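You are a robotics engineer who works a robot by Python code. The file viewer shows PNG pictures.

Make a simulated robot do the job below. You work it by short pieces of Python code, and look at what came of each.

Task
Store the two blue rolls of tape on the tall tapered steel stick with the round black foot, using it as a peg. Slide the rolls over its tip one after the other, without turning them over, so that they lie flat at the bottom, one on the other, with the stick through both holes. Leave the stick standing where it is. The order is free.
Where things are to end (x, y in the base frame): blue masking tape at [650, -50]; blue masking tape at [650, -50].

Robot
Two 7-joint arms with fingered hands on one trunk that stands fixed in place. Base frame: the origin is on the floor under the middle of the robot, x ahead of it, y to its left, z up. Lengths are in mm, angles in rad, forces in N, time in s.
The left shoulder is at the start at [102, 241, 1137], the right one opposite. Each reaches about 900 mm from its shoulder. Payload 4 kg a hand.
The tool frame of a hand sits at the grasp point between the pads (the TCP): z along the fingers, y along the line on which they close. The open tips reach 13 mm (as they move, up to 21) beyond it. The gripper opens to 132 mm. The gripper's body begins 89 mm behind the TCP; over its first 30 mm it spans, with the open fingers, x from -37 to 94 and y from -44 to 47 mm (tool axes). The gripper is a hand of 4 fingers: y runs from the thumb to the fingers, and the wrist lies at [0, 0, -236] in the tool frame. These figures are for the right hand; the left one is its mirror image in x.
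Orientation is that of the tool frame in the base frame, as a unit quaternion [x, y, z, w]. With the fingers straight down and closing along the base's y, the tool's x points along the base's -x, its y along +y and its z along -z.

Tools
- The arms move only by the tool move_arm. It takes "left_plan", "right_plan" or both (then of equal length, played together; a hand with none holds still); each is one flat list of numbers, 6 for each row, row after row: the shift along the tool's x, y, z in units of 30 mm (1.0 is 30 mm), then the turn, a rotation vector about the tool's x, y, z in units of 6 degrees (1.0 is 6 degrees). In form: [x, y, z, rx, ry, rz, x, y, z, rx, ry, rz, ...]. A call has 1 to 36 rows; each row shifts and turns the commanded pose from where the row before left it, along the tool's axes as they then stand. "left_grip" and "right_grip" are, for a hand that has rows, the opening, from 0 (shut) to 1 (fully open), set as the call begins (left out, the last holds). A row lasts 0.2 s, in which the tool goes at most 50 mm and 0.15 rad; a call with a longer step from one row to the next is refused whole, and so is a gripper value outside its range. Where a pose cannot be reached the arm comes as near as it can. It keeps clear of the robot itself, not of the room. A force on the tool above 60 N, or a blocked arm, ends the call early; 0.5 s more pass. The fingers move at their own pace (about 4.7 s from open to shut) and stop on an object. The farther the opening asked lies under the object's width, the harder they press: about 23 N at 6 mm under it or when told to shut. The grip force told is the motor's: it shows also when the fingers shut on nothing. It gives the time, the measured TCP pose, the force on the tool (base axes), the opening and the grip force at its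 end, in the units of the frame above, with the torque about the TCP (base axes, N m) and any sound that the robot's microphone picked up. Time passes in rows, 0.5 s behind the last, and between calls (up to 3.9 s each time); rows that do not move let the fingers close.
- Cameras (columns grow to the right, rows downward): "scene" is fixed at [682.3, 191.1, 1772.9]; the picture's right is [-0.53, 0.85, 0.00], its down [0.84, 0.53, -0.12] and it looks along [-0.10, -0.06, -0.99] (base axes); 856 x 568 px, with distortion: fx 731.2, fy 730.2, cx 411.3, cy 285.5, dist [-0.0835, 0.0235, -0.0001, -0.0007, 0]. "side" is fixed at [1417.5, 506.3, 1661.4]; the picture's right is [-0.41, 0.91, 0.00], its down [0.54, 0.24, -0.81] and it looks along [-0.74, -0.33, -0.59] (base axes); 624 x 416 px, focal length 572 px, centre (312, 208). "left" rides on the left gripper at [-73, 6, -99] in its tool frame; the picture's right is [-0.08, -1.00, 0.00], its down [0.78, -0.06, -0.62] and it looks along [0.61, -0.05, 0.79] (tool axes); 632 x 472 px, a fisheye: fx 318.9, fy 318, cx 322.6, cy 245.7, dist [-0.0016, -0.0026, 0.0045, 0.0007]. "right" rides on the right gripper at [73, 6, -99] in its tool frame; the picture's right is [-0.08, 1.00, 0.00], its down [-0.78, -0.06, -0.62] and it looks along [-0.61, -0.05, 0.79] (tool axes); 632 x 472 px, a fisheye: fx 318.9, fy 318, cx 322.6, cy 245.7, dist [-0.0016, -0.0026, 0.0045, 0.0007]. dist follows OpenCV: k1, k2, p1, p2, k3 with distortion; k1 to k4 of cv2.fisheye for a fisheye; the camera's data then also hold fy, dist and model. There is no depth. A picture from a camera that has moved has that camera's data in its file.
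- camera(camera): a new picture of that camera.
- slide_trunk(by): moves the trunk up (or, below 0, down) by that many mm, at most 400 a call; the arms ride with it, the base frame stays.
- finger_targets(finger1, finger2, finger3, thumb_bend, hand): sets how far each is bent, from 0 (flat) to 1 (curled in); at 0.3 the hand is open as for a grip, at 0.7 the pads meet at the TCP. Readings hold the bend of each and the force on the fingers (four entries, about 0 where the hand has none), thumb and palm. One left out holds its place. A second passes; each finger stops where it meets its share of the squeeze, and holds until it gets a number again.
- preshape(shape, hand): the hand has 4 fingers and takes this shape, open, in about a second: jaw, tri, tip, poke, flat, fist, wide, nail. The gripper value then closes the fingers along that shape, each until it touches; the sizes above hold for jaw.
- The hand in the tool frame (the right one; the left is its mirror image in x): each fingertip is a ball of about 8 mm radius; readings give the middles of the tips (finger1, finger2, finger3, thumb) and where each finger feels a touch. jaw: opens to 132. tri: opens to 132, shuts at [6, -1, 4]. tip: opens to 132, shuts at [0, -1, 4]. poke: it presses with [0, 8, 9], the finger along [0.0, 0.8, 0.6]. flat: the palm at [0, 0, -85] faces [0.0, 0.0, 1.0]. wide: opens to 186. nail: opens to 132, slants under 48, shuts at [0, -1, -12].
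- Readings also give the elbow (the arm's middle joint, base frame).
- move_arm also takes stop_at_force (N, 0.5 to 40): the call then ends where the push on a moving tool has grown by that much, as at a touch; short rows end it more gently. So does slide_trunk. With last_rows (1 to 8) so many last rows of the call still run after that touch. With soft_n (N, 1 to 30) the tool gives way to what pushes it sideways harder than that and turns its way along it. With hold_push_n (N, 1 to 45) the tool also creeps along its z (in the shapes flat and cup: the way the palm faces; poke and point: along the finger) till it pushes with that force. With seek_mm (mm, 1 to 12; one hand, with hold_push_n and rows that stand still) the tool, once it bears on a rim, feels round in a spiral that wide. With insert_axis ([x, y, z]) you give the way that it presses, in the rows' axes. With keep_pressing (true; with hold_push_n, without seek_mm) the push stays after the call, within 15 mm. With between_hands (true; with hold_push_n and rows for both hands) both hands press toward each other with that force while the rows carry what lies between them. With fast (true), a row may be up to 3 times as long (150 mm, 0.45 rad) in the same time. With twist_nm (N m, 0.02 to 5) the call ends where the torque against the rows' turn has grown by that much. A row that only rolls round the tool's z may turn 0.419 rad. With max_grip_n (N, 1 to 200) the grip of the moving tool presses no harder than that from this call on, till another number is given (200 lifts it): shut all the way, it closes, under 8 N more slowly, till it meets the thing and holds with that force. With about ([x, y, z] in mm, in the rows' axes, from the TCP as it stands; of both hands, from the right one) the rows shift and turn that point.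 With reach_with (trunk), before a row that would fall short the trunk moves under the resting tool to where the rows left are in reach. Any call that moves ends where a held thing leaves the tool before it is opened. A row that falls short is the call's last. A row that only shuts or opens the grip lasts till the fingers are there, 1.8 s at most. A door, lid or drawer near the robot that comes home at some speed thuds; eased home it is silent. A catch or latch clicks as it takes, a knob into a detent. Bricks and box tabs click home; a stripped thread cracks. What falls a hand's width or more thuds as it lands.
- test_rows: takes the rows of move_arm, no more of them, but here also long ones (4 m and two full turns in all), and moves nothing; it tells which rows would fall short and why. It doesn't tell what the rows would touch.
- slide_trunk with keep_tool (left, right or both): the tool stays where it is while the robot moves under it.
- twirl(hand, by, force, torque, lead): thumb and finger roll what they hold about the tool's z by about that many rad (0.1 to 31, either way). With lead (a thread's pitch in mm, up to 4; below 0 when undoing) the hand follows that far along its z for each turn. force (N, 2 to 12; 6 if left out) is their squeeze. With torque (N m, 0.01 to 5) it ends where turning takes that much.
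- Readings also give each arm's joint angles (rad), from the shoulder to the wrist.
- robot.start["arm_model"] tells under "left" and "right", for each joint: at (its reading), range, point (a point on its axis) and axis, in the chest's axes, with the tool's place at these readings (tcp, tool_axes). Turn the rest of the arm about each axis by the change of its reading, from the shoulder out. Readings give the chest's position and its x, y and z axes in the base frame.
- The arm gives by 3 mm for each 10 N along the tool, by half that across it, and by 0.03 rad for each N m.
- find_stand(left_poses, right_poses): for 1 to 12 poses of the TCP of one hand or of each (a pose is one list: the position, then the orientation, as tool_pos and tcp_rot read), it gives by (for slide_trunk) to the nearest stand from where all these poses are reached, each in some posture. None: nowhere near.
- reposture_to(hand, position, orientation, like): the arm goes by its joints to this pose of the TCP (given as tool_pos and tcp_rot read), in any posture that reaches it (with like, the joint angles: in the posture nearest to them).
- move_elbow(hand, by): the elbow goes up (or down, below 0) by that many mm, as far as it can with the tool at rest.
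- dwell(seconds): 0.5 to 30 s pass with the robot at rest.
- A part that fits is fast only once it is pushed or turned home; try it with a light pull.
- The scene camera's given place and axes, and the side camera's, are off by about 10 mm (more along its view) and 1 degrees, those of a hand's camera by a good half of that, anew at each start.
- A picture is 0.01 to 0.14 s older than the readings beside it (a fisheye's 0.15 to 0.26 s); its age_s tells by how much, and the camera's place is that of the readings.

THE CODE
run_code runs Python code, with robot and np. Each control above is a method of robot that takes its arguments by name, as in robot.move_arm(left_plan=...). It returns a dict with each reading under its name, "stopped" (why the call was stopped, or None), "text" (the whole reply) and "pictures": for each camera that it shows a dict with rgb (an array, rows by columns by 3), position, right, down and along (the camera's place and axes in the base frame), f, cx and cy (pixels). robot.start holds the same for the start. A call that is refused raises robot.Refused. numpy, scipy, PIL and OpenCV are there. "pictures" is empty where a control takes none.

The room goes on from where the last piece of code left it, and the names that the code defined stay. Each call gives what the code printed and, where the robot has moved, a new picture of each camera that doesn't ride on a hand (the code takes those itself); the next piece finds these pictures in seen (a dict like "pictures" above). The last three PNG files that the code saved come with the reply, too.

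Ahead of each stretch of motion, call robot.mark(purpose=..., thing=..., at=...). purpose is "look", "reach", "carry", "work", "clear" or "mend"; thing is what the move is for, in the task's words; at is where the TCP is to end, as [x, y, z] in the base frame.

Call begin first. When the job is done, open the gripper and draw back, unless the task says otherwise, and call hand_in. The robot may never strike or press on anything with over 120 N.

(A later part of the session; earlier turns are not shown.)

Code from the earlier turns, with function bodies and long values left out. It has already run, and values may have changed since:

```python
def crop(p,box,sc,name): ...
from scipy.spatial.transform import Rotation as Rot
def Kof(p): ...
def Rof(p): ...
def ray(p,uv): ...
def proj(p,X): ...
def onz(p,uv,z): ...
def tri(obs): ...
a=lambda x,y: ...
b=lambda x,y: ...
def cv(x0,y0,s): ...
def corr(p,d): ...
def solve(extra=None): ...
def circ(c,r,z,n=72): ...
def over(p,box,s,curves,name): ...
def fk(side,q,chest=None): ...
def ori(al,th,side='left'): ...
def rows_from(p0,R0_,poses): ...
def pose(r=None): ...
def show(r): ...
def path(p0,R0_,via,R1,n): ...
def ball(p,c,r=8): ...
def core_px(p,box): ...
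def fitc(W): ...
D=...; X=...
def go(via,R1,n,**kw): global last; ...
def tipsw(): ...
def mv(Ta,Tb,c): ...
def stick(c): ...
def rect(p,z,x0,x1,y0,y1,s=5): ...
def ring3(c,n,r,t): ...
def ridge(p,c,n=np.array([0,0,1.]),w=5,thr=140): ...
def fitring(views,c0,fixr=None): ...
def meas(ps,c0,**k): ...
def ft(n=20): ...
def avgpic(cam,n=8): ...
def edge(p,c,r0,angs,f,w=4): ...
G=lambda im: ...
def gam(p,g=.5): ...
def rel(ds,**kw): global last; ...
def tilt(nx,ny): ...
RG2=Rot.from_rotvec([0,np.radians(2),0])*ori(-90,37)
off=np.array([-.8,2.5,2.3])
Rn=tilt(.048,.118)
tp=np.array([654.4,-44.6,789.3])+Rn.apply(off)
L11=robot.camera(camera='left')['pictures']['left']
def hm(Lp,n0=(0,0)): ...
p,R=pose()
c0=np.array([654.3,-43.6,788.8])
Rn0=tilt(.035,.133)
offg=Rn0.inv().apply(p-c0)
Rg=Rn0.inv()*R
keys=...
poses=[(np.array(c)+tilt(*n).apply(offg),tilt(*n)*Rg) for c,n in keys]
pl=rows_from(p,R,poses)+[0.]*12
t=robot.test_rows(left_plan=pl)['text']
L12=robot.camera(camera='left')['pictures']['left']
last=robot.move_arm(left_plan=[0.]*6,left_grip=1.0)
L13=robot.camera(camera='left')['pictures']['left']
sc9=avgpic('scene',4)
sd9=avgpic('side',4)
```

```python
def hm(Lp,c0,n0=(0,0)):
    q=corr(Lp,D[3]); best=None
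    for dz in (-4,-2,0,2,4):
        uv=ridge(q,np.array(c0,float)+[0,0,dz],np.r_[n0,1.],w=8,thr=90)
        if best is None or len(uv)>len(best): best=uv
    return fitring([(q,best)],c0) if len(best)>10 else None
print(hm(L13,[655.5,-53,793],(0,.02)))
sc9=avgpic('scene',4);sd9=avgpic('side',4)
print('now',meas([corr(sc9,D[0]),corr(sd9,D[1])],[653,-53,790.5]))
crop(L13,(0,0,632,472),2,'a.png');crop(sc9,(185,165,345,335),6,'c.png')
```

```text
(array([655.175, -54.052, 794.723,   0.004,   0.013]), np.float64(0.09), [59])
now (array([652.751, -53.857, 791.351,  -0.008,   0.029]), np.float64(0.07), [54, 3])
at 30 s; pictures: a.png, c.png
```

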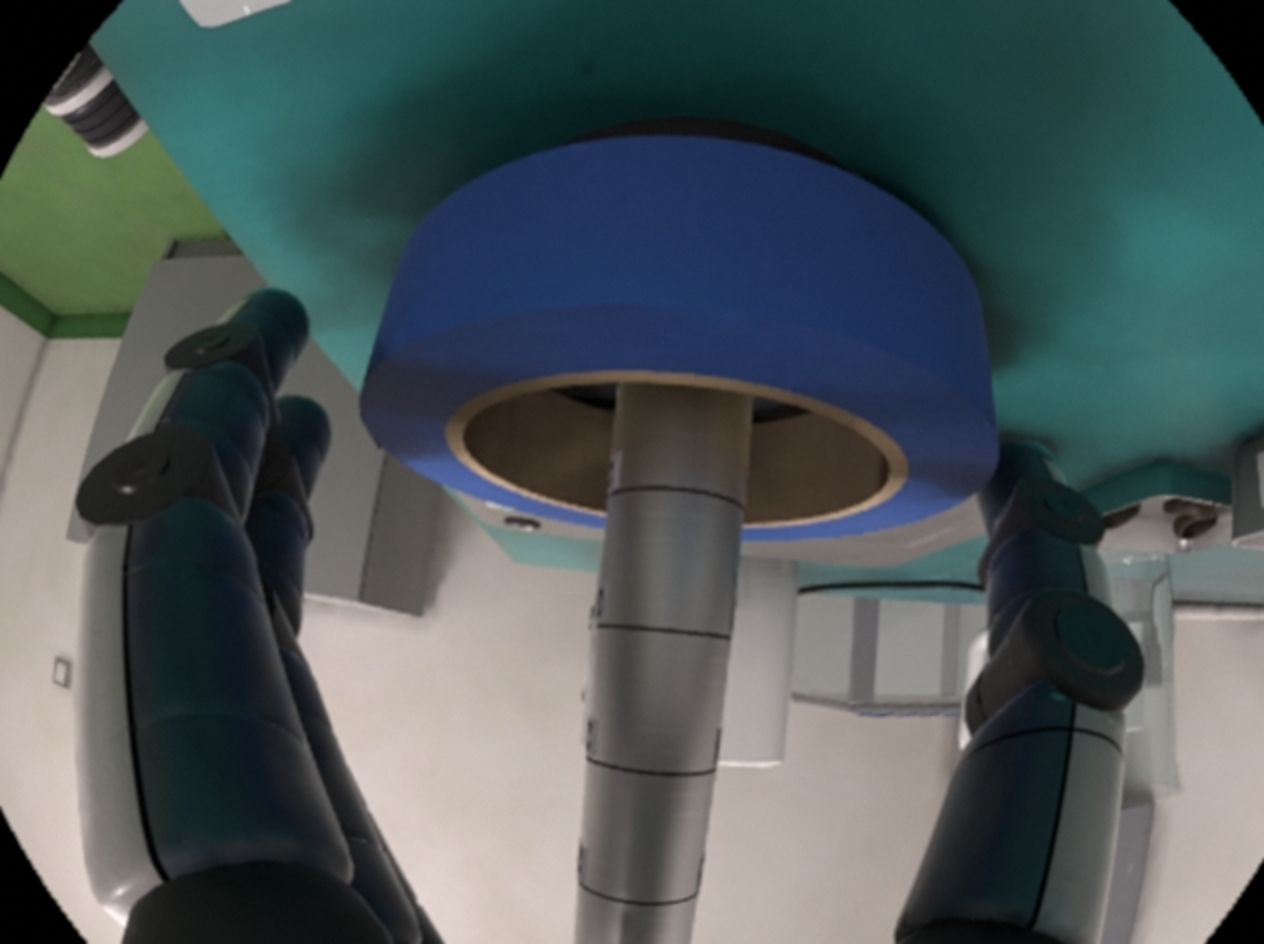

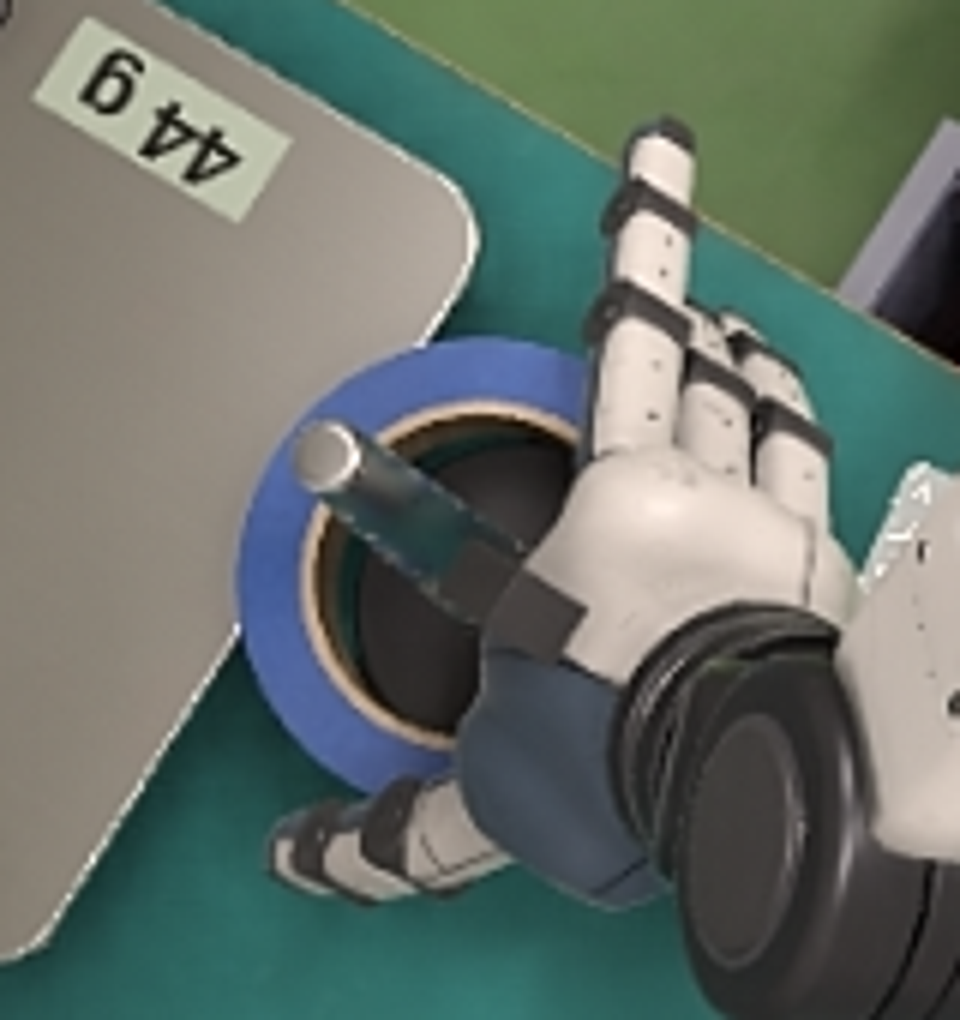

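```python
via=[[652,-25,870],[719,205,880],[719,211.9,778]]
p,R=pose(); print(np.array([q[0] for q in path(p,R,via,RG2,16)]).round())
robot.mark(purpose='reach',thing='second blue roll of tape',at=via[-1])
go(via,RG2,16); print(tipsw())
L14=robot.camera(camera='left')['pictures']['left'];T14=pose()
print(hm(L14,[721,209.4,775.5]),corr(L14,D[3])['position'])
sc9=avgpic('scene',4);sd9=avgpic('side',4)
print('roll1',meas([corr(sc9,D[0]),corr(sd9,D[1])],[653,-53,790.5]))
crop(L14,(0,0,632,472),2,'a.png')
```

```text
[[651. -51. 796.]
 [652. -46. 806.]
 [653. -37. 822.]
 [656. -22. 838.]
 [661.   0. 854.]
 [668.  28. 865.]
 [676.  59. 872.]
 [686.  91. 875.]
 [695. 123. 874.]
 [704. 154. 867.]
 [711. 179. 852.]
 [716. 197. 832.]
 [718. 206. 811.]
 [719. 210. 793.]
 [719. 212. 782.]
 [719. 212. 778.]]
clock: 34.2
left_tool_pos: [721.5, 212.0, 777.8]
left_tcp_rot: [0.672, -0.668, 0.215, 0.237]
left_contact_force: [0.1, 0.0, -0.1]
left_ft_torque: [0.02, -0.01, -0.03]
left_gripper_width: 131.7
left_finger_force: 0.1
left_shape: tri
left_bend: [0.3, 0.3, 0.01, 0.29]
left_finger forces: [0.0, 0.0, 0.0, 0.0, 0.0, 0.1]
left_fingertips: [[-22.7, 73.3, 5.0], [0.4, 74.6, 5.7], [22.6, 102.2, -11.9], [-0.2, -76.1, 3.2]]
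left_joint angles: [1.689, 0.164, -0.066, 0.377, 0.733, -1.349, 2.724]
left_elbow: [437.4, 300.9, 1081.0]
left joints allow a turn about the tool's z of: [5.76, -0.175]
trunk travel left (down, up): [-152.0, 199.0]
chest position: [81.6, 0.6, 1141.9]
chest axes: [[0.9797, 0.0, -0.2007], [0.0, 1.0, 0.0001], [0.2007, -0.0001, 0.9797]]
[[647.751 227.371 762.373]
 [646.786 208.571 775.843]
 [620.026 201.692 804.144]
 [797.47  209.872 772.754]]
(array([721.587, 209.864, 774.451,   0.004,   0.002]), np.float64(0.11), [90]) [717.444 320.634 811.446]
roll1 (array([652.795, -53.874, 792.108,  -0.005,   0.002]), np.float64(0.1), [110, 6])
at 34 s; pictures: scene, side, a.png
```

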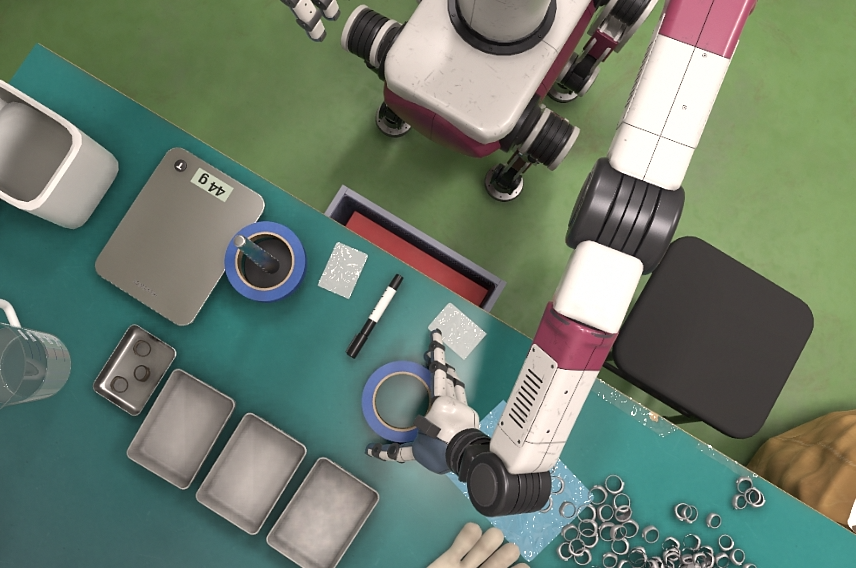

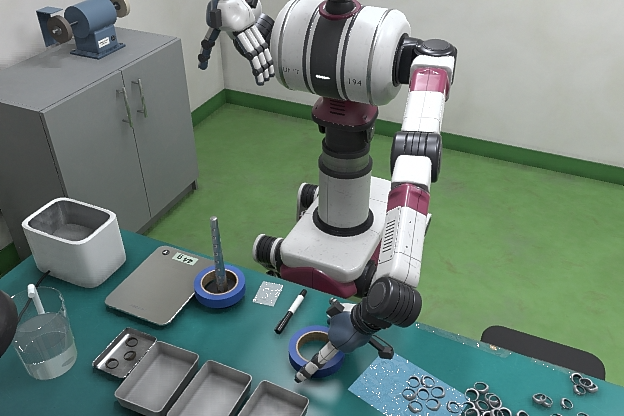

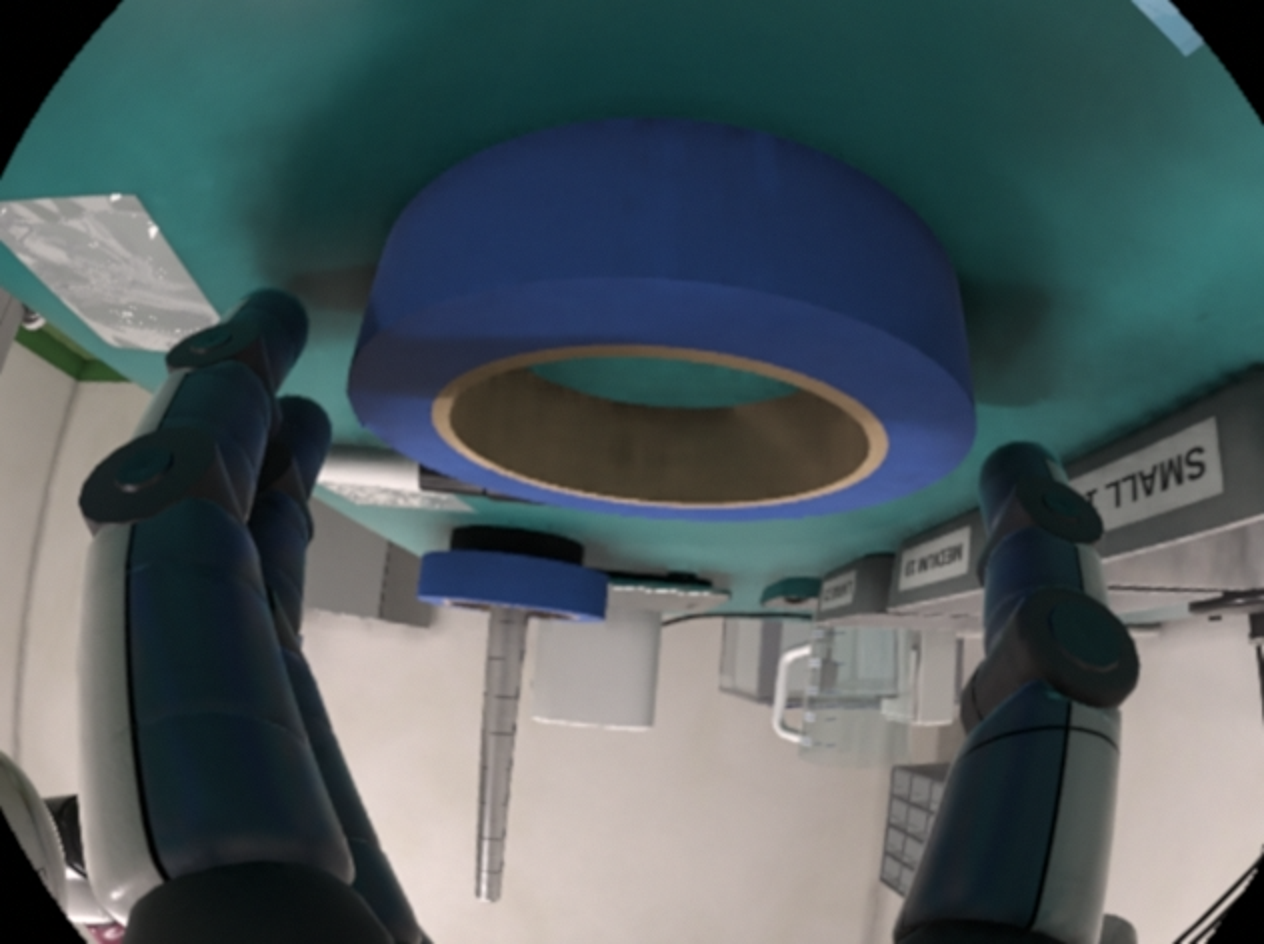

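```python
rel([[-1.2,0,-1.1],[-1.1,0,-1.0]]+[[0,0,0]]*4,left_grip=0.72,max_grip_n=16); print(tipsw())
L15=robot.camera(camera='left')['pictures']['left'];T15=pose()
print(hm(L15,[721,209.4,775.5]),corr(L15,D[3])['position'])
crop(L15,(0,0,632,472),2,'a.png')
via=[[712,195,1065],[652,-42,1020]]
p,R=pose(); pp=path(p,R,via,RG2,17); print(np.array([q[0] for q in pp]).round()); print(robot.test_rows(left_plan=rows_from(p,R,pp))['text'])
```

```text
clock: 35.8
left_tool_pos: [718.2, 211.9, 776.2]
left_tcp_rot: [0.672, -0.669, 0.214, 0.237]
left_contact_force: [0.0, 0.4, -0.1]
left_mean force: [0.12, 0.1, 0.33]
left_ft_torque: [0.04, -0.02, 0.0]
left_gripper_width: 102.2
left_finger_force: 16.1
left_shape: tri
left_bend: [0.42, 0.39, 0.17, 0.37]
left_finger forces: [6.9, 8.8, 0.1, 0.1, 15.9, 0.1]
left_fingertips: [[-23.9, 54.5, 6.4], [-0.3, 59.6, 4.8], [22.5, 87.8, -1.3], [-0.2, -65.2, 4.3]]
left_touch: [[-22.2, 50.4, 7.0], [-1.3, 53.9, 4.3], -, [0.2, -58.0, 4.2]]
left_joint angles: [1.716, 0.164, -0.066, 0.436, 0.733, -1.323, 2.702]
left_elbow: [436.0, 298.7, 1088.7]
left joints allow a turn about the tool's z of: [5.76, -0.349]
trunk travel left (down, up): [-152.0, 199.0]
chest position: [81.6, 0.7, 1141.8]
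chest axes: [[0.9796, 0.0, -0.2008], [0.0, 1.0, 0.0], [0.2008, 0.0, 0.9796]]
[[663.197 227.423 758.42 ]
 [658.486 209.617 774.113]
 [630.809 195.314 793.65 ]
 [783.235 209.048 770.558]]
(array([721.681, 210.705, 775.77 ,   0.004,   0.001]), np.float64(0.13), [84]) [713.941 321.034 810.325]
[[ 718.  212.  780.]
 [ 718.  211.  792.]
 [ 717.  209.  811.]
 [ 716.  206.  835.]
 [ 715.  200.  863.]
 [ 712.  191.  895.]
 [ 709.  178.  927.]
 [ 704.  160.  959.]
 [ 697.  135.  986.]
 [ 690.  106. 1006.]
 [ 682.   74. 1019.]
 [ 674.   43. 1025.]
 [ 666.   15. 1026.]
 [ 660.   -9. 1025.]
 [ 656.  -27. 1023.]
 [ 653.  -38. 1021.]
 [ 652.  -42. 1020.]]
every row is in reach
left fingertips at the last pose, as now bent (base frame): [[597.0, -27.0, 1002.0], [594.0, -45.0, 1017.0], [565.0, -60.0, 1037.0], [718.0, -44.0, 1014.0]]
at 36 s; pictures: scene, side, a.png
```

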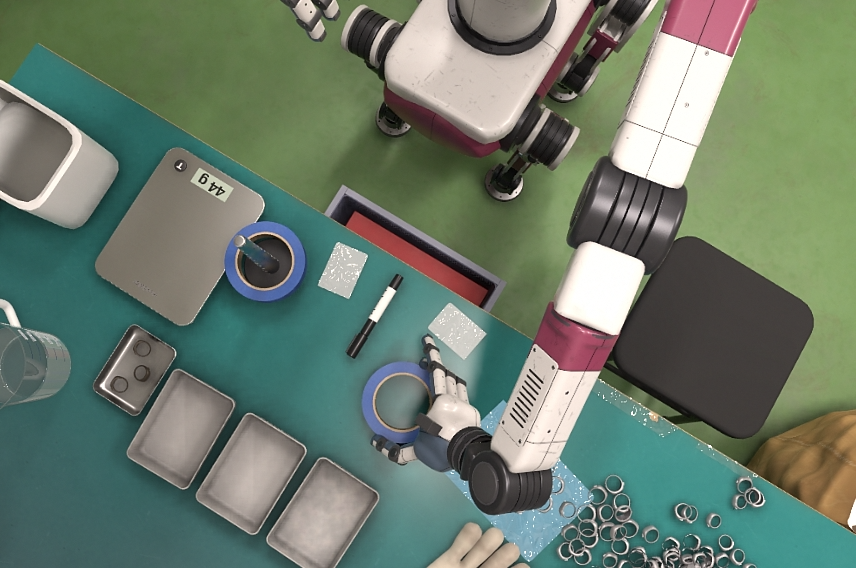

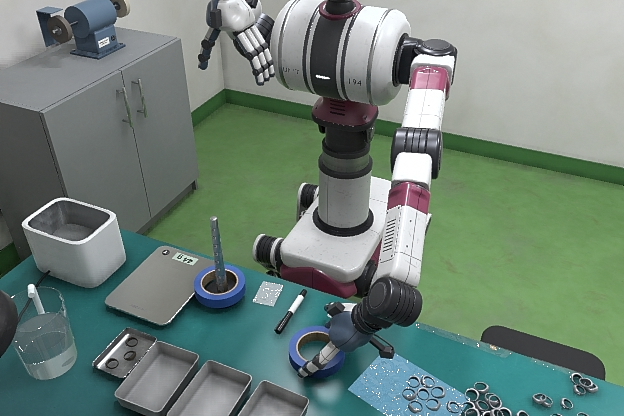

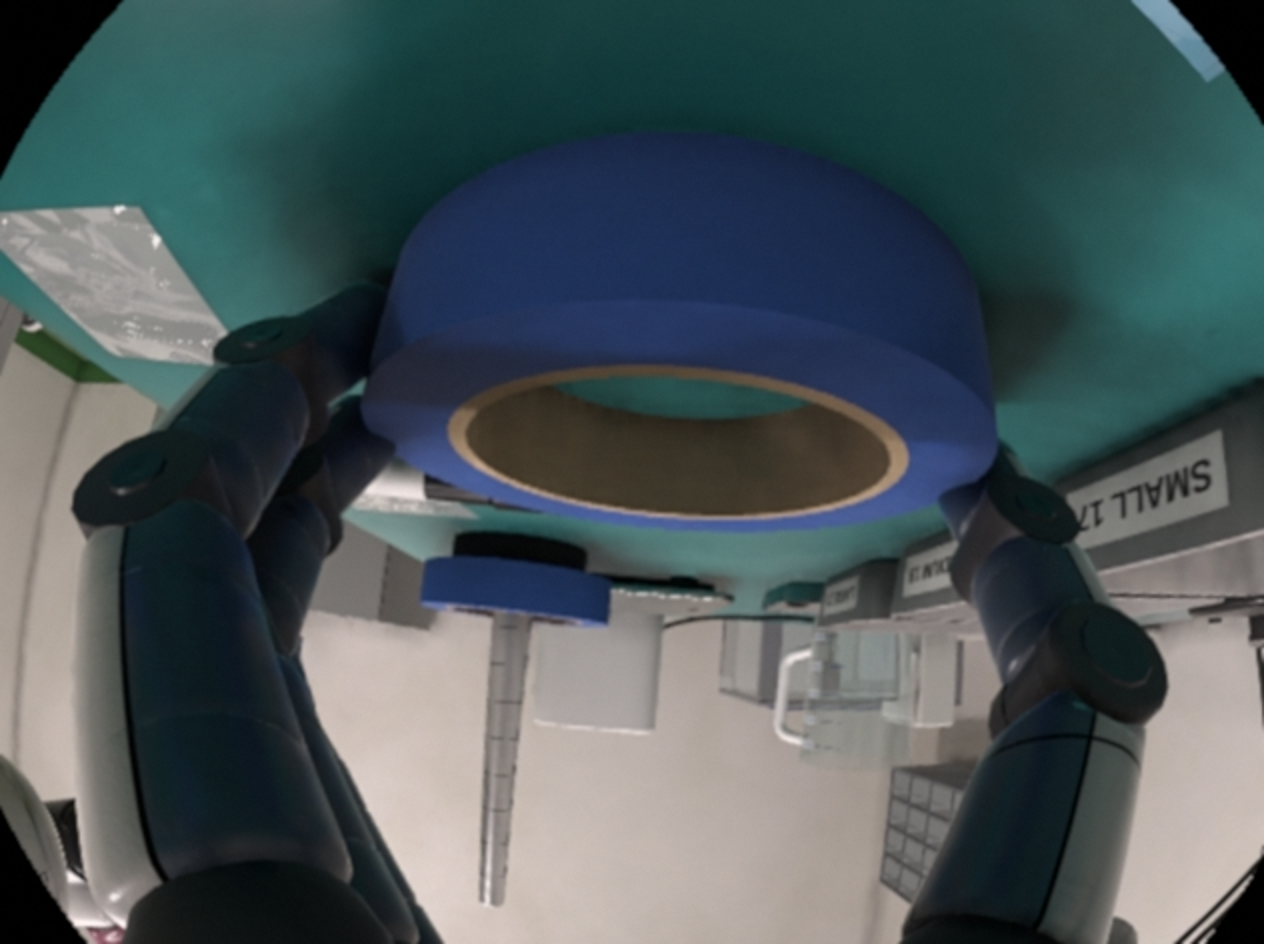

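```python
via=[[712,195,1065],[651,-42,1020]]
robot.mark(purpose='carry',thing='second blue roll of tape',at=via[-1])
go(via,RG2,17)
L16=robot.camera(camera='left')['pictures']['left'];T16=pose()
print(hm(L16,T16[0]+[3,-1.5,-.5]))
sd9=avgpic('side',2)
cA=[circ([720,210.2],56,774.3-h) for h in (0,24)]
over(corr(sd9,D[1]),(160,120,310,320),5,[mv(T15,T16,c) for c in cA]+stick(X['tip']),'b.png')
crop(L16,(0,0,632,472),2,'a.png')
```

```text
clock: 39.6
left_tool_pos: [653.0, -43.0, 1018.6]
left_tcp_rot: [0.677, -0.665, 0.212, 0.233]
left_contact_force: [0.5, -0.1, -0.4]
left_ft_torque: [0.0, -0.03, 0.01]
left_gripper_width: 101.0
left_finger_force: 16.3
left_shape: tri
left_bend: [0.4, 0.43, 0.27, 0.38]
left_finger forces: [11.3, 4.7, 0.1, 0.0, 14.5, 0.0]
left_fingertips: [[-22.7, 57.0, 5.3], [0.0, 51.2, 5.7], [22.7, 78.5, 2.1], [0.3, -62.2, 3.6]]
left_touch: [[-21.9, 52.7, 5.4], [-5.0, 53.2, 12.9], -, [-1.8, -54.9, 2.8]]
left_joint angles: [2.492, -0.26, 0.058, 1.201, 0.869, -1.105, 2.976]
left_elbow: [367.5, 151.2, 1332.7]
left joints allow a turn about the tool's z of: [6.283, 0.0]
trunk travel left (down, up): [-152.0, 199.0]
chest position: [81.2, 0.7, 1142.5]
chest axes: [[0.98, 0.0, -0.1991], [0.0, 1.0, 0.0], [0.1991, 0.0, 0.98]]
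(array([ 634.266,   28.34 , 1052.716,   10.925,   -3.73 ]), np.float64(0.0), [19])
at 40 s; pictures: scene, side, b.png, a.png
```

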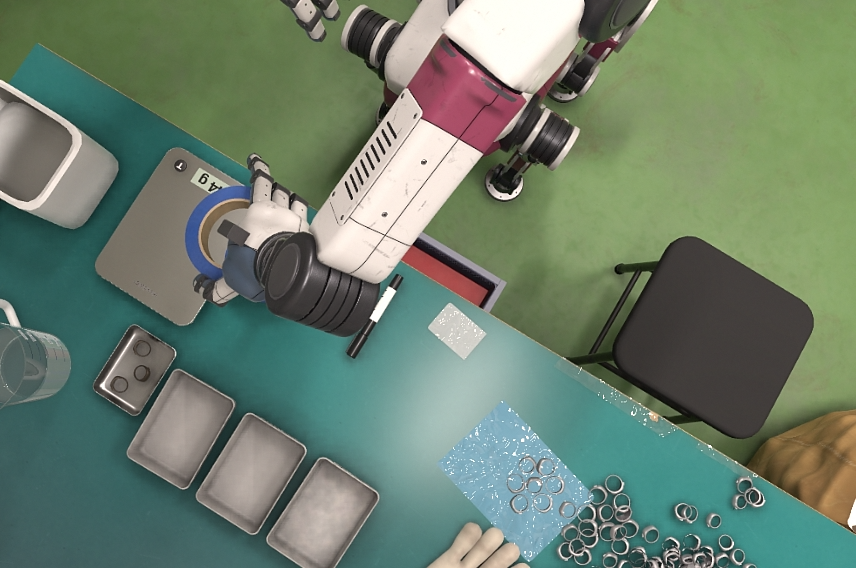

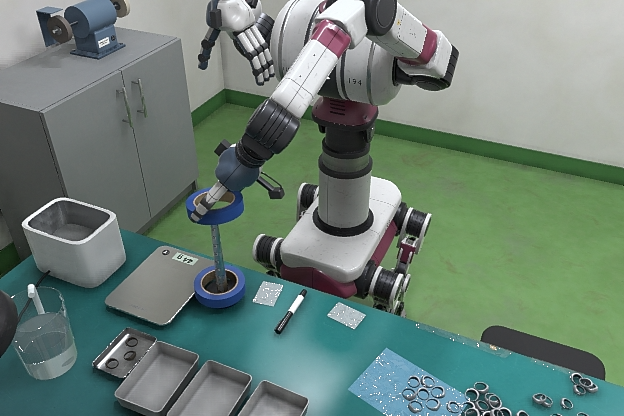

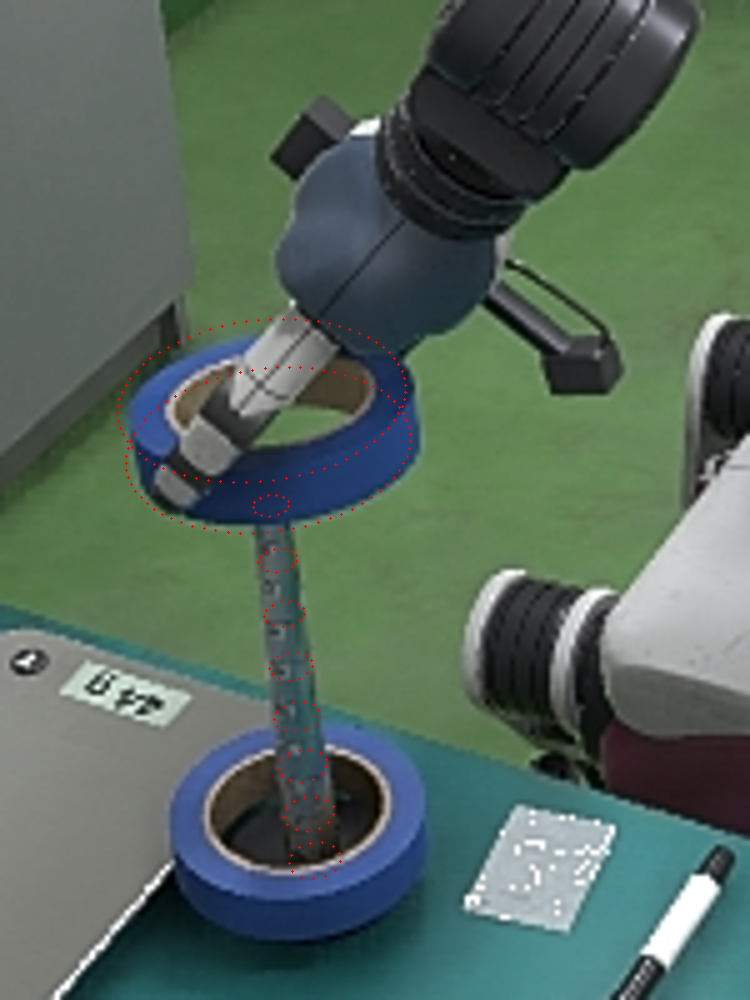

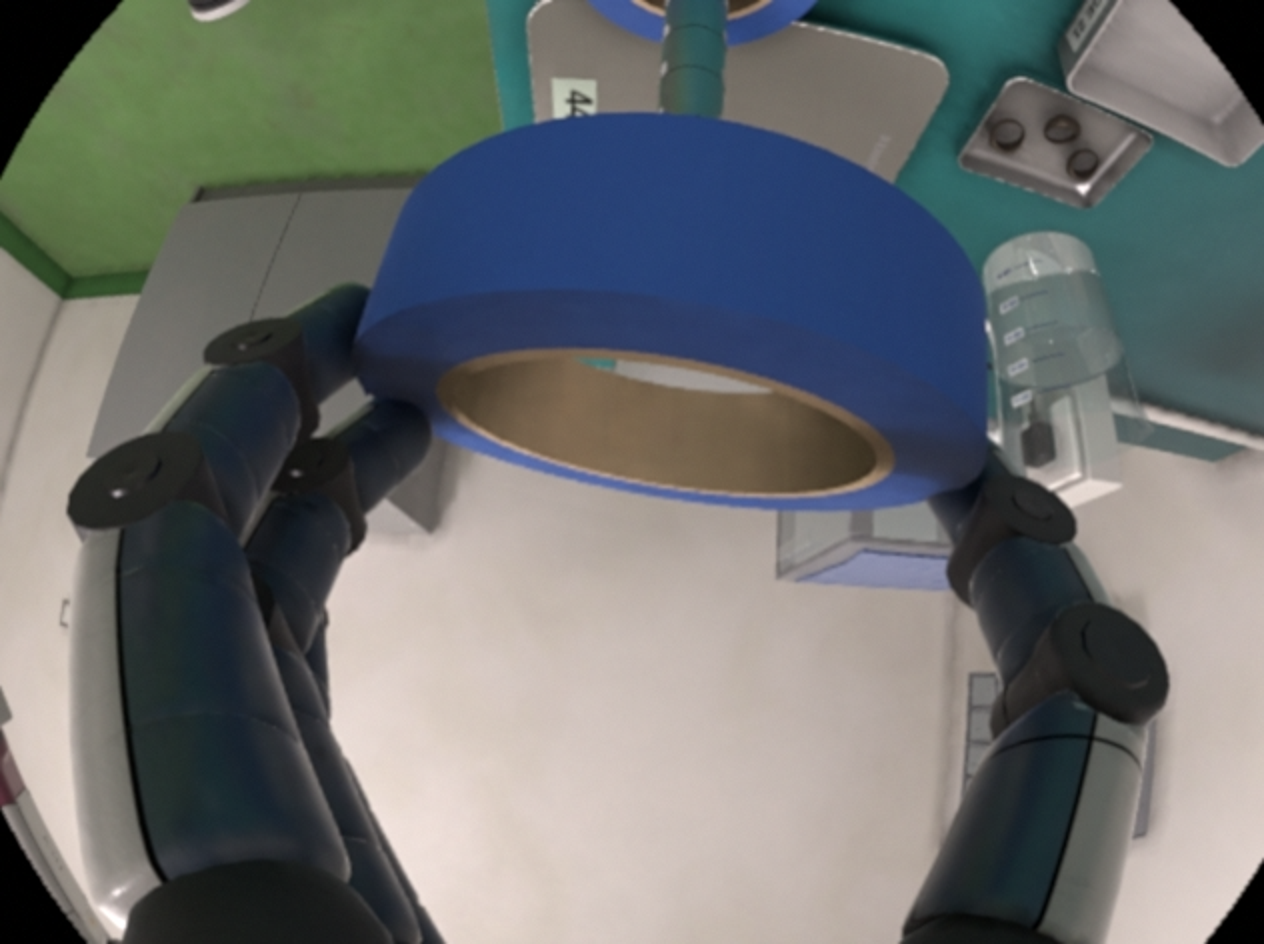

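```python
h2=cv(0,0,2)
q=corr(L16,D[3])
uv=np.array([h2(*u) for u in [(444,392),(470,369),(520,356),(600,353),(680,362),(760,383),(830,412),(872,440),(884,460),(860,481),(800,493),(740,494),(680,489),(600,474),(520,448),(470,422)]])
o=fitring([(q,uv)],T16[0]+[2,-2,-3]);print(o)
v=o[0];o=hm(L16,v[:3],v[3:]);print(o)
L17=robot.camera(camera='left')['pictures']['left'];print(hm(L17,v[:3],v[3:]),np.abs(L17['rgb'].astype(int)-L16['rgb']).mean())
print(meas([corr(seen['scene'],D[0]),corr(seen['side'],D[1])],v[:3]-[1.8,0,1.5],n=np.r_[v[3:],1]))
print(tipsw(), (RG2*T16[1].inv()).as_rotvec())
crop(L17,(0,0,632,472),2,'a.png')
```

```text
(array([ 652.96 ,  -45.123, 1013.771,   -0.078,   -0.084]), np.float64(0.49), [16])
(array([ 653.745,  -45.809, 1014.244,   -0.072,   -0.106]), np.float64(0.29), [55])
(array([ 653.661,  -45.488, 1014.308,   -0.073,   -0.105]), np.float64(0.26), [54]) 5.375476024458271
(array([ 650.629,  -42.118, 1012.275,   -0.079,   -0.054]), np.float64(0.39), [55, 12])
[[ 595.334  -28.352 1002.71 ]
 [ 601.7    -46.752 1015.748]
 [ 575.076  -62.986 1033.102]
 [ 715.089  -44.971 1013.808]] [-0.006  0.001 -0.007]
at 40 s; pictures: a.png
```

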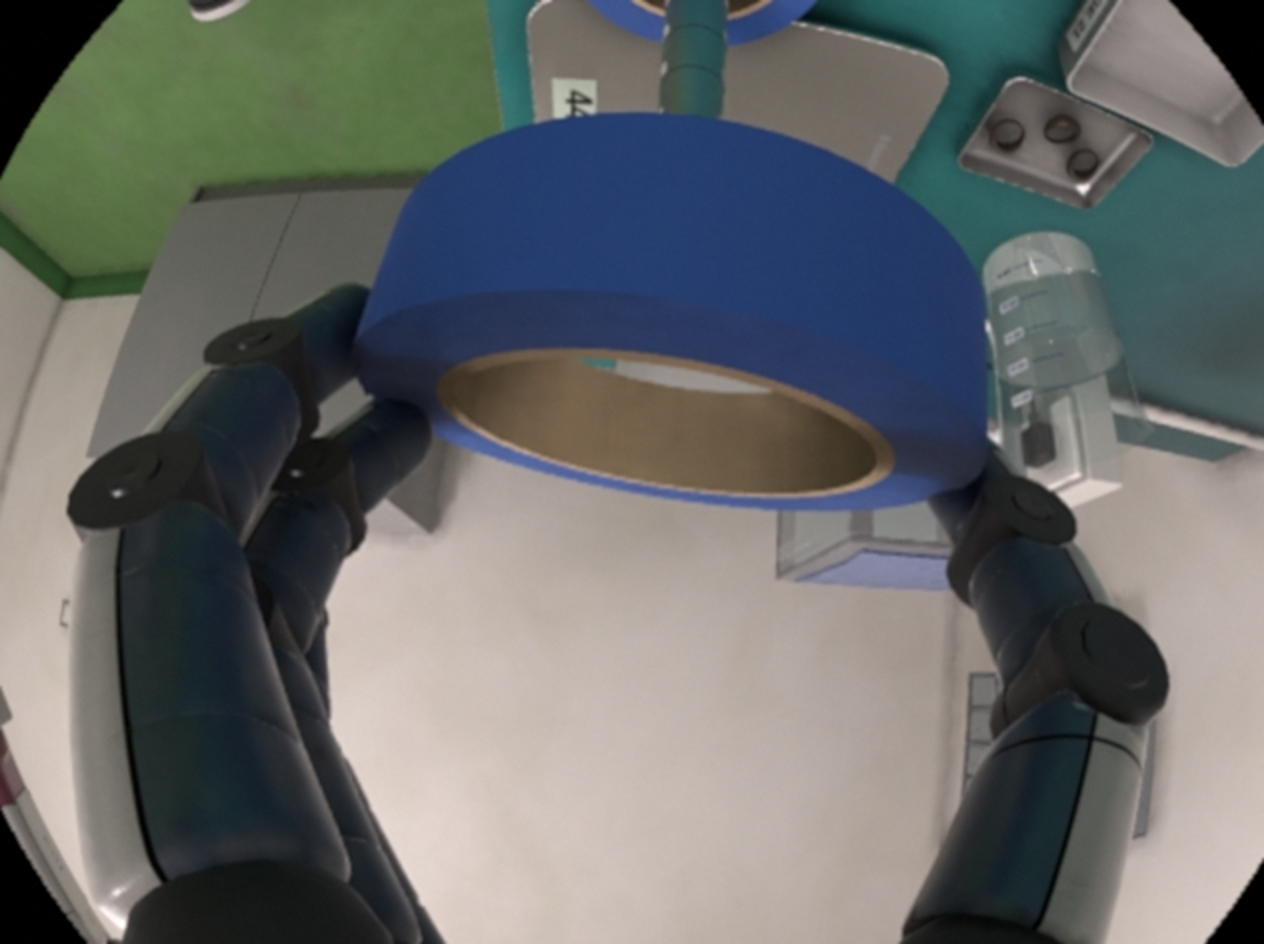

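```python
p,R=pose(); c0=np.array([651,-44,1012.4]); Rn0=tilt(-.077,-.08)
offg=Rn0.inv().apply(p-c0); Rg=Rn0.inv()*R
Rn=tilt(0,.012); tp=np.array([652.8,-51.5,824])+Rn.apply(offg); print(tp)
robot.mark(purpose='carry',thing='second blue roll of tape',at=[float(v) for v in tp-[0,1,8]])
go([[tp[0],-42,900],tp],Rn*Rg,13)
L18=robot.camera(camera='left')['pictures']['left'];T18=pose()
print(hm(L18,[655,-52,826],(0,.01)))
sc9=avgpic('scene',4);sd9=avgpic('side',4)
print('now',meas([corr(sc9,D[0]),corr(sd9,D[1])],[653,-51.5,824]))
crop(L18,(0,0,632,472),2,'a.png');crop(gam(sd9),(180,205,280,315),10,'b.png');crop(sc9,(185,165,345,335),6,'c.png')
```

```text
[655.265 -49.946 829.912]
clock: 42.7
left_tool_pos: [654.9, -48.5, 830.1]
left_tcp_rot: [0.67, -0.647, 0.218, 0.29]
left_contact_force: [0.3, -0.2, -1.1]
left_ft_torque: [0.01, 0.0, -0.05]
left_gripper_width: 101.0
left_finger_force: 16.0
left_shape: tri
left_bend: [0.4, 0.43, 0.27, 0.38]
left_finger forces: [11.3, 4.7, 0.1, 0.0, 14.2, 0.0]
left_fingertips: [[-22.7, 57.0, 5.3], [0.0, 51.2, 5.7], [22.7, 78.5, 2.1], [0.3, -62.2, 3.6]]
left_touch: [[-23.5, 52.0, 6.1], [-5.4, 53.2, 13.2], -, [-1.7, -55.2, 2.7]]
left_joint angles: [2.054, -0.201, 0.096, 1.045, 0.909, -0.956, 2.791]
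left_elbow: [432.0, 169.5, 1203.2]
left joints allow a turn about the tool's z of: [6.283, -0.175]
trunk travel left (down, up): [-152.0, 199.0]
chest position: [81.3, 0.6, 1142.5]
chest axes: [[0.98, 0.0, -0.1992], [0.0, 1.0, 0.0001], [0.1992, -0.0001, 0.98]]
(array([652.926, -50.249, 826.349,  -0.001,   0.005]), np.float64(0.1), [60])
now (array([651.864, -50.746, 824.205,  -0.013,   0.014]), np.float64(0.17), [56, 12])
at 43 s; pictures: scene, side, a.png, b.png, c.png
```

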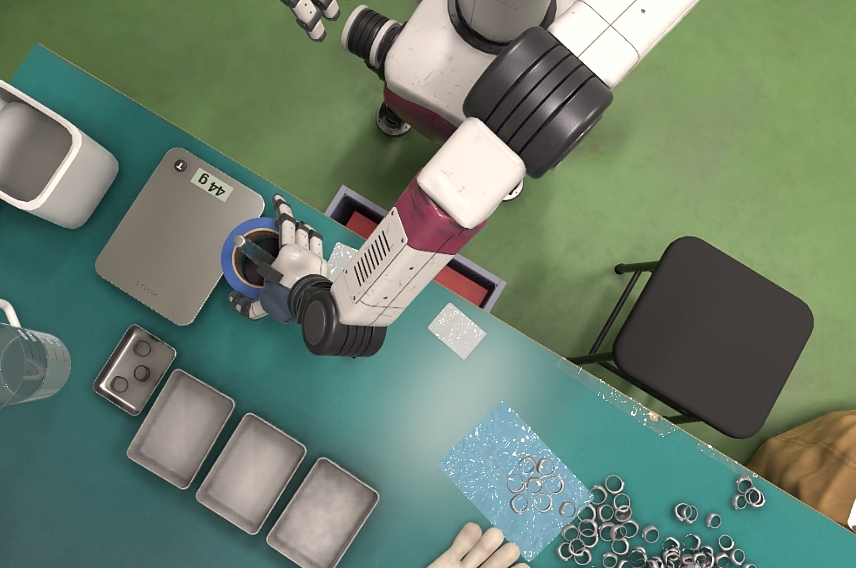

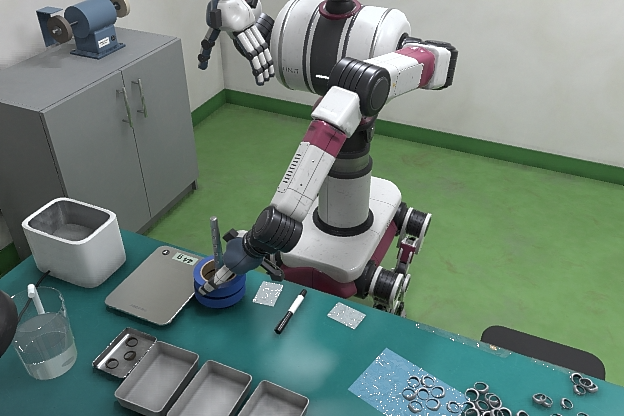

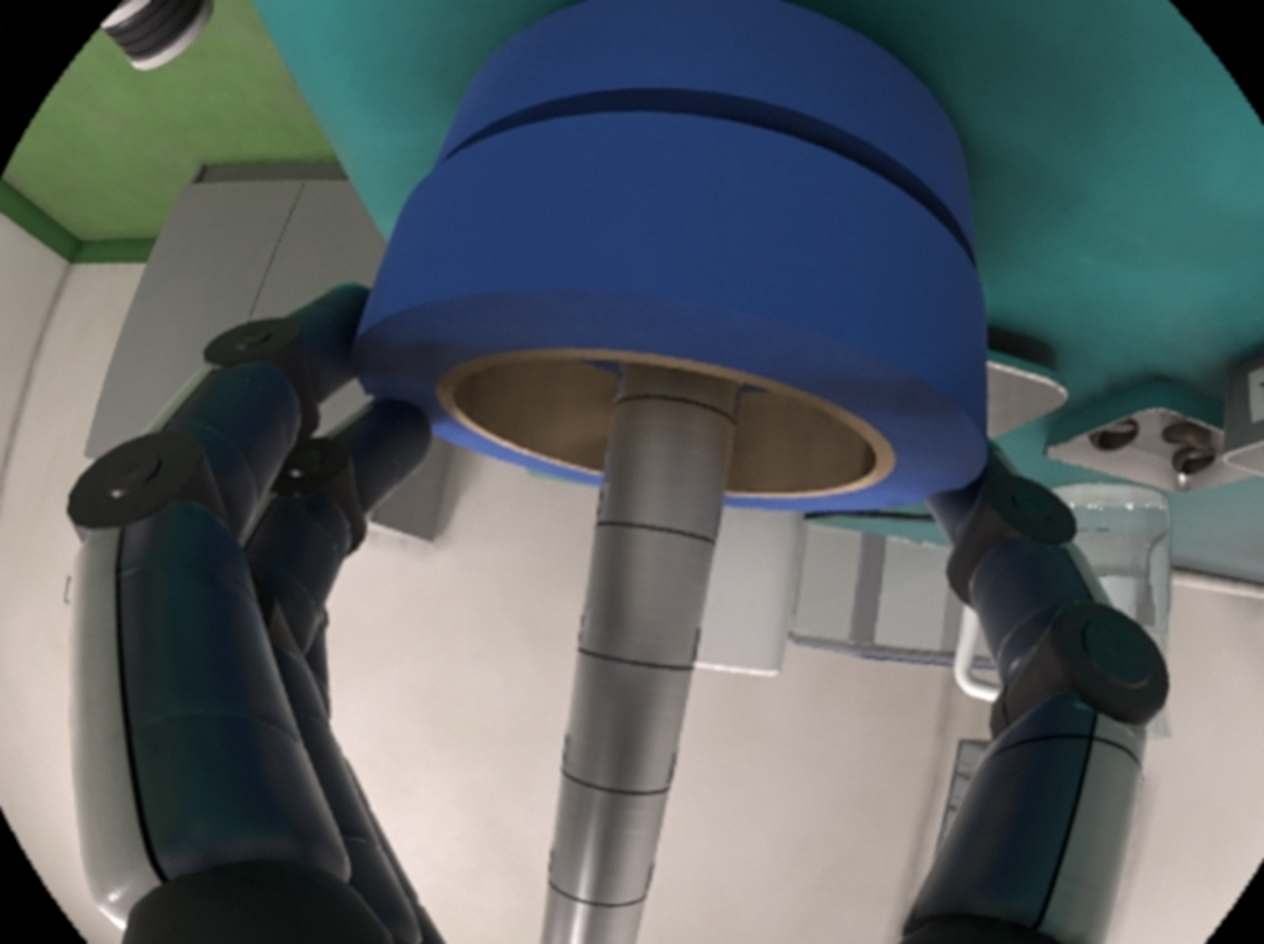

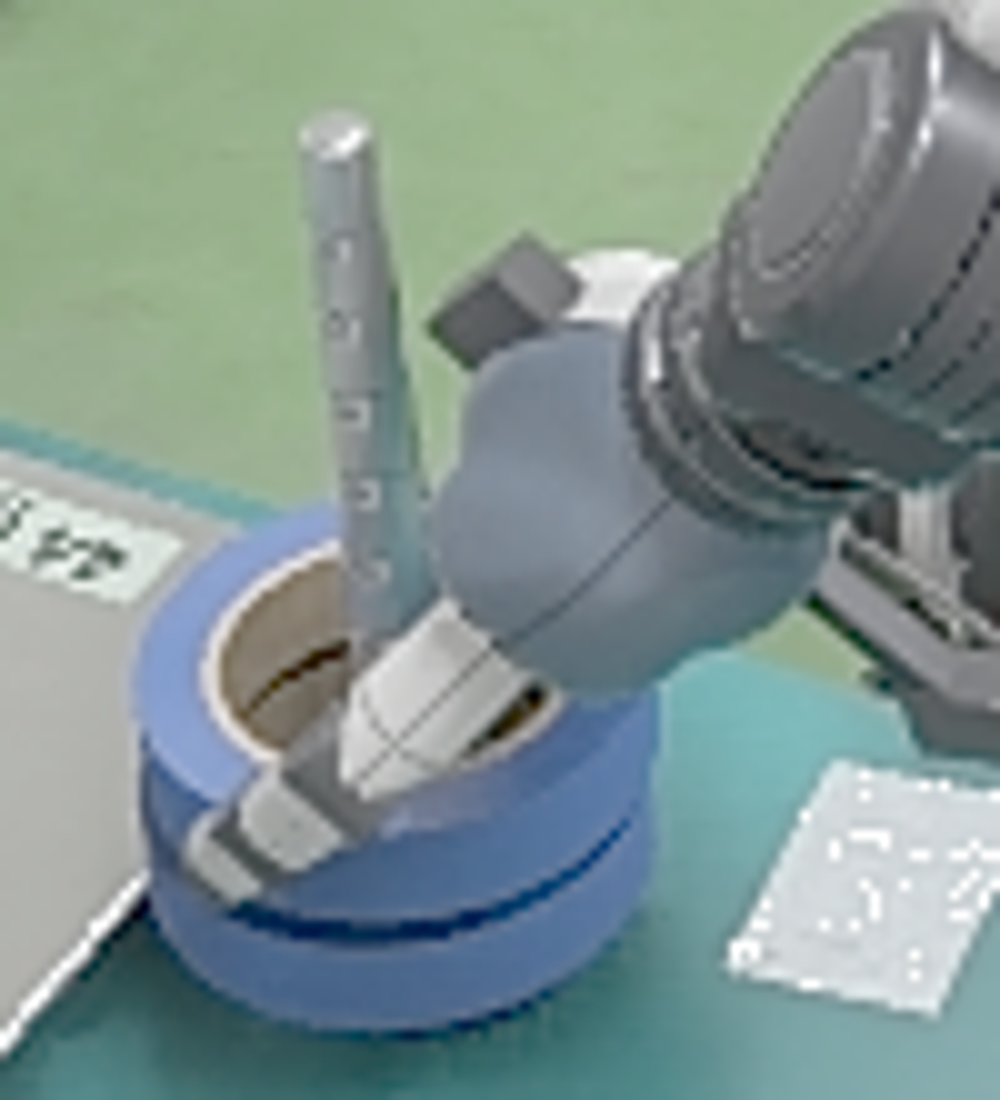

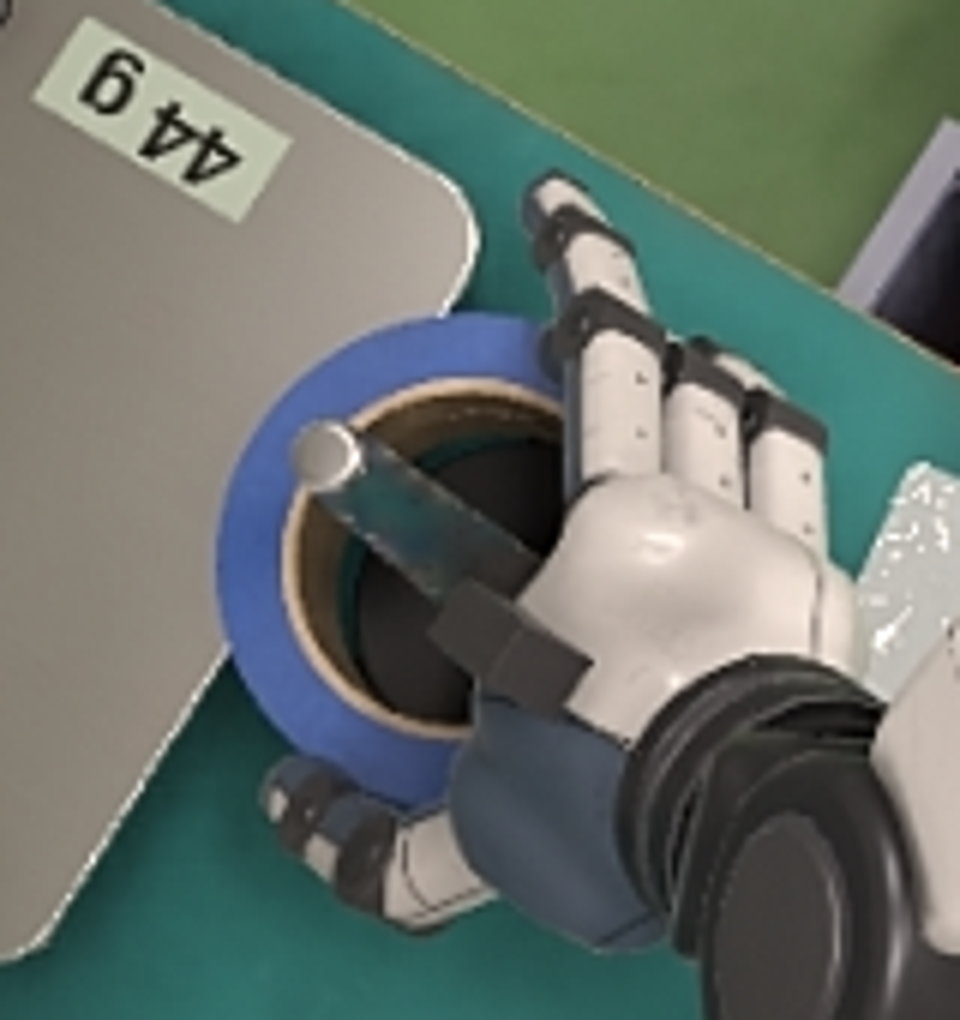

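```python
def rel(ds,**kw):
    global last
    pl=[];R=pose()[1]
    for d in ds: pl+=[float(v) for v in R.inv().apply(np.array(d,float))/30]+[0.,0.,0.]
    last=robot.move_arm(left_plan=pl,**kw); show(last)
rel([[.6,-1.1,-2.8],[.5,-.9,-2.8],[0,0,-1.6],[0,0,-1],[0,0,-.7],[0,0,-.6],[0,0,-.5]],stop_at_force=2)
L19=robot.camera(camera='left')['pictures']['left']
print(hm(L19,[654,-52.5,817.5],(0,.01)))
sc9=avgpic('scene',4);sd9=avgpic('side',4)
print('now',meas([corr(sc9,D[0]),corr(sd9,D[1])],[653,-52.7,815.5]))
crop(L19,(0,0,632,472),2,'a.png');crop(sc9,(185,165,345,335),6,'c.png')
```

```text
clock: 44.4
left_tool_pos: [653.9, -51.8, 821.9]
left_tcp_rot: [0.672, -0.647, 0.216, 0.289]
left_contact_force: [-0.2, 0.2, 0.1]
left_ft_torque: [0.01, 0.03, 0.03]
left_gripper_width: 100.6
left_finger_force: 15.9
left_shape: tri
left_bend: [0.4, 0.43, 0.27, 0.38]
left_finger forces: [11.8, 4.8, 0.0, 0.1, 14.5, 0.0]
left_fingertips: [[-22.7, 57.0, 5.3], [0.0, 51.2, 5.7], [22.7, 78.5, 2.1], [0.3, -62.2, 3.6]]
left_touch: [[-22.8, 52.4, 6.5], [-4.0, 53.1, 10.8], -, [-2.1, -55.6, 2.8]]
left_joint angles: [2.032, -0.202, 0.094, 1.025, 0.908, -0.953, 2.793]
left_elbow: [432.6, 169.6, 1196.9]
left joints allow a turn about the tool's z of: [6.283, -0.175]
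trunk travel left (down, up): [-153.0, 198.0]
chest position: [81.1, 0.7, 1142.5]
chest axes: [[0.98, 0.0, -0.199], [0.0, 1.0, 0.0], [0.199, 0.0, 0.98]]
stopped in row 6 (left hand): the force on the tool changed by as much as was asked; the commanded pose now lies on the row's line, as far along as the tool got
(array([654.916, -53.355, 818.627,   0.003,   0.012]), np.float64(0.12), [59])
now (array([652.298, -52.463, 816.212,  -0.008,   0.025]), np.float64(0.23), [56, 9])
at 44 s; pictures: scene, side, a.png, c.png
```

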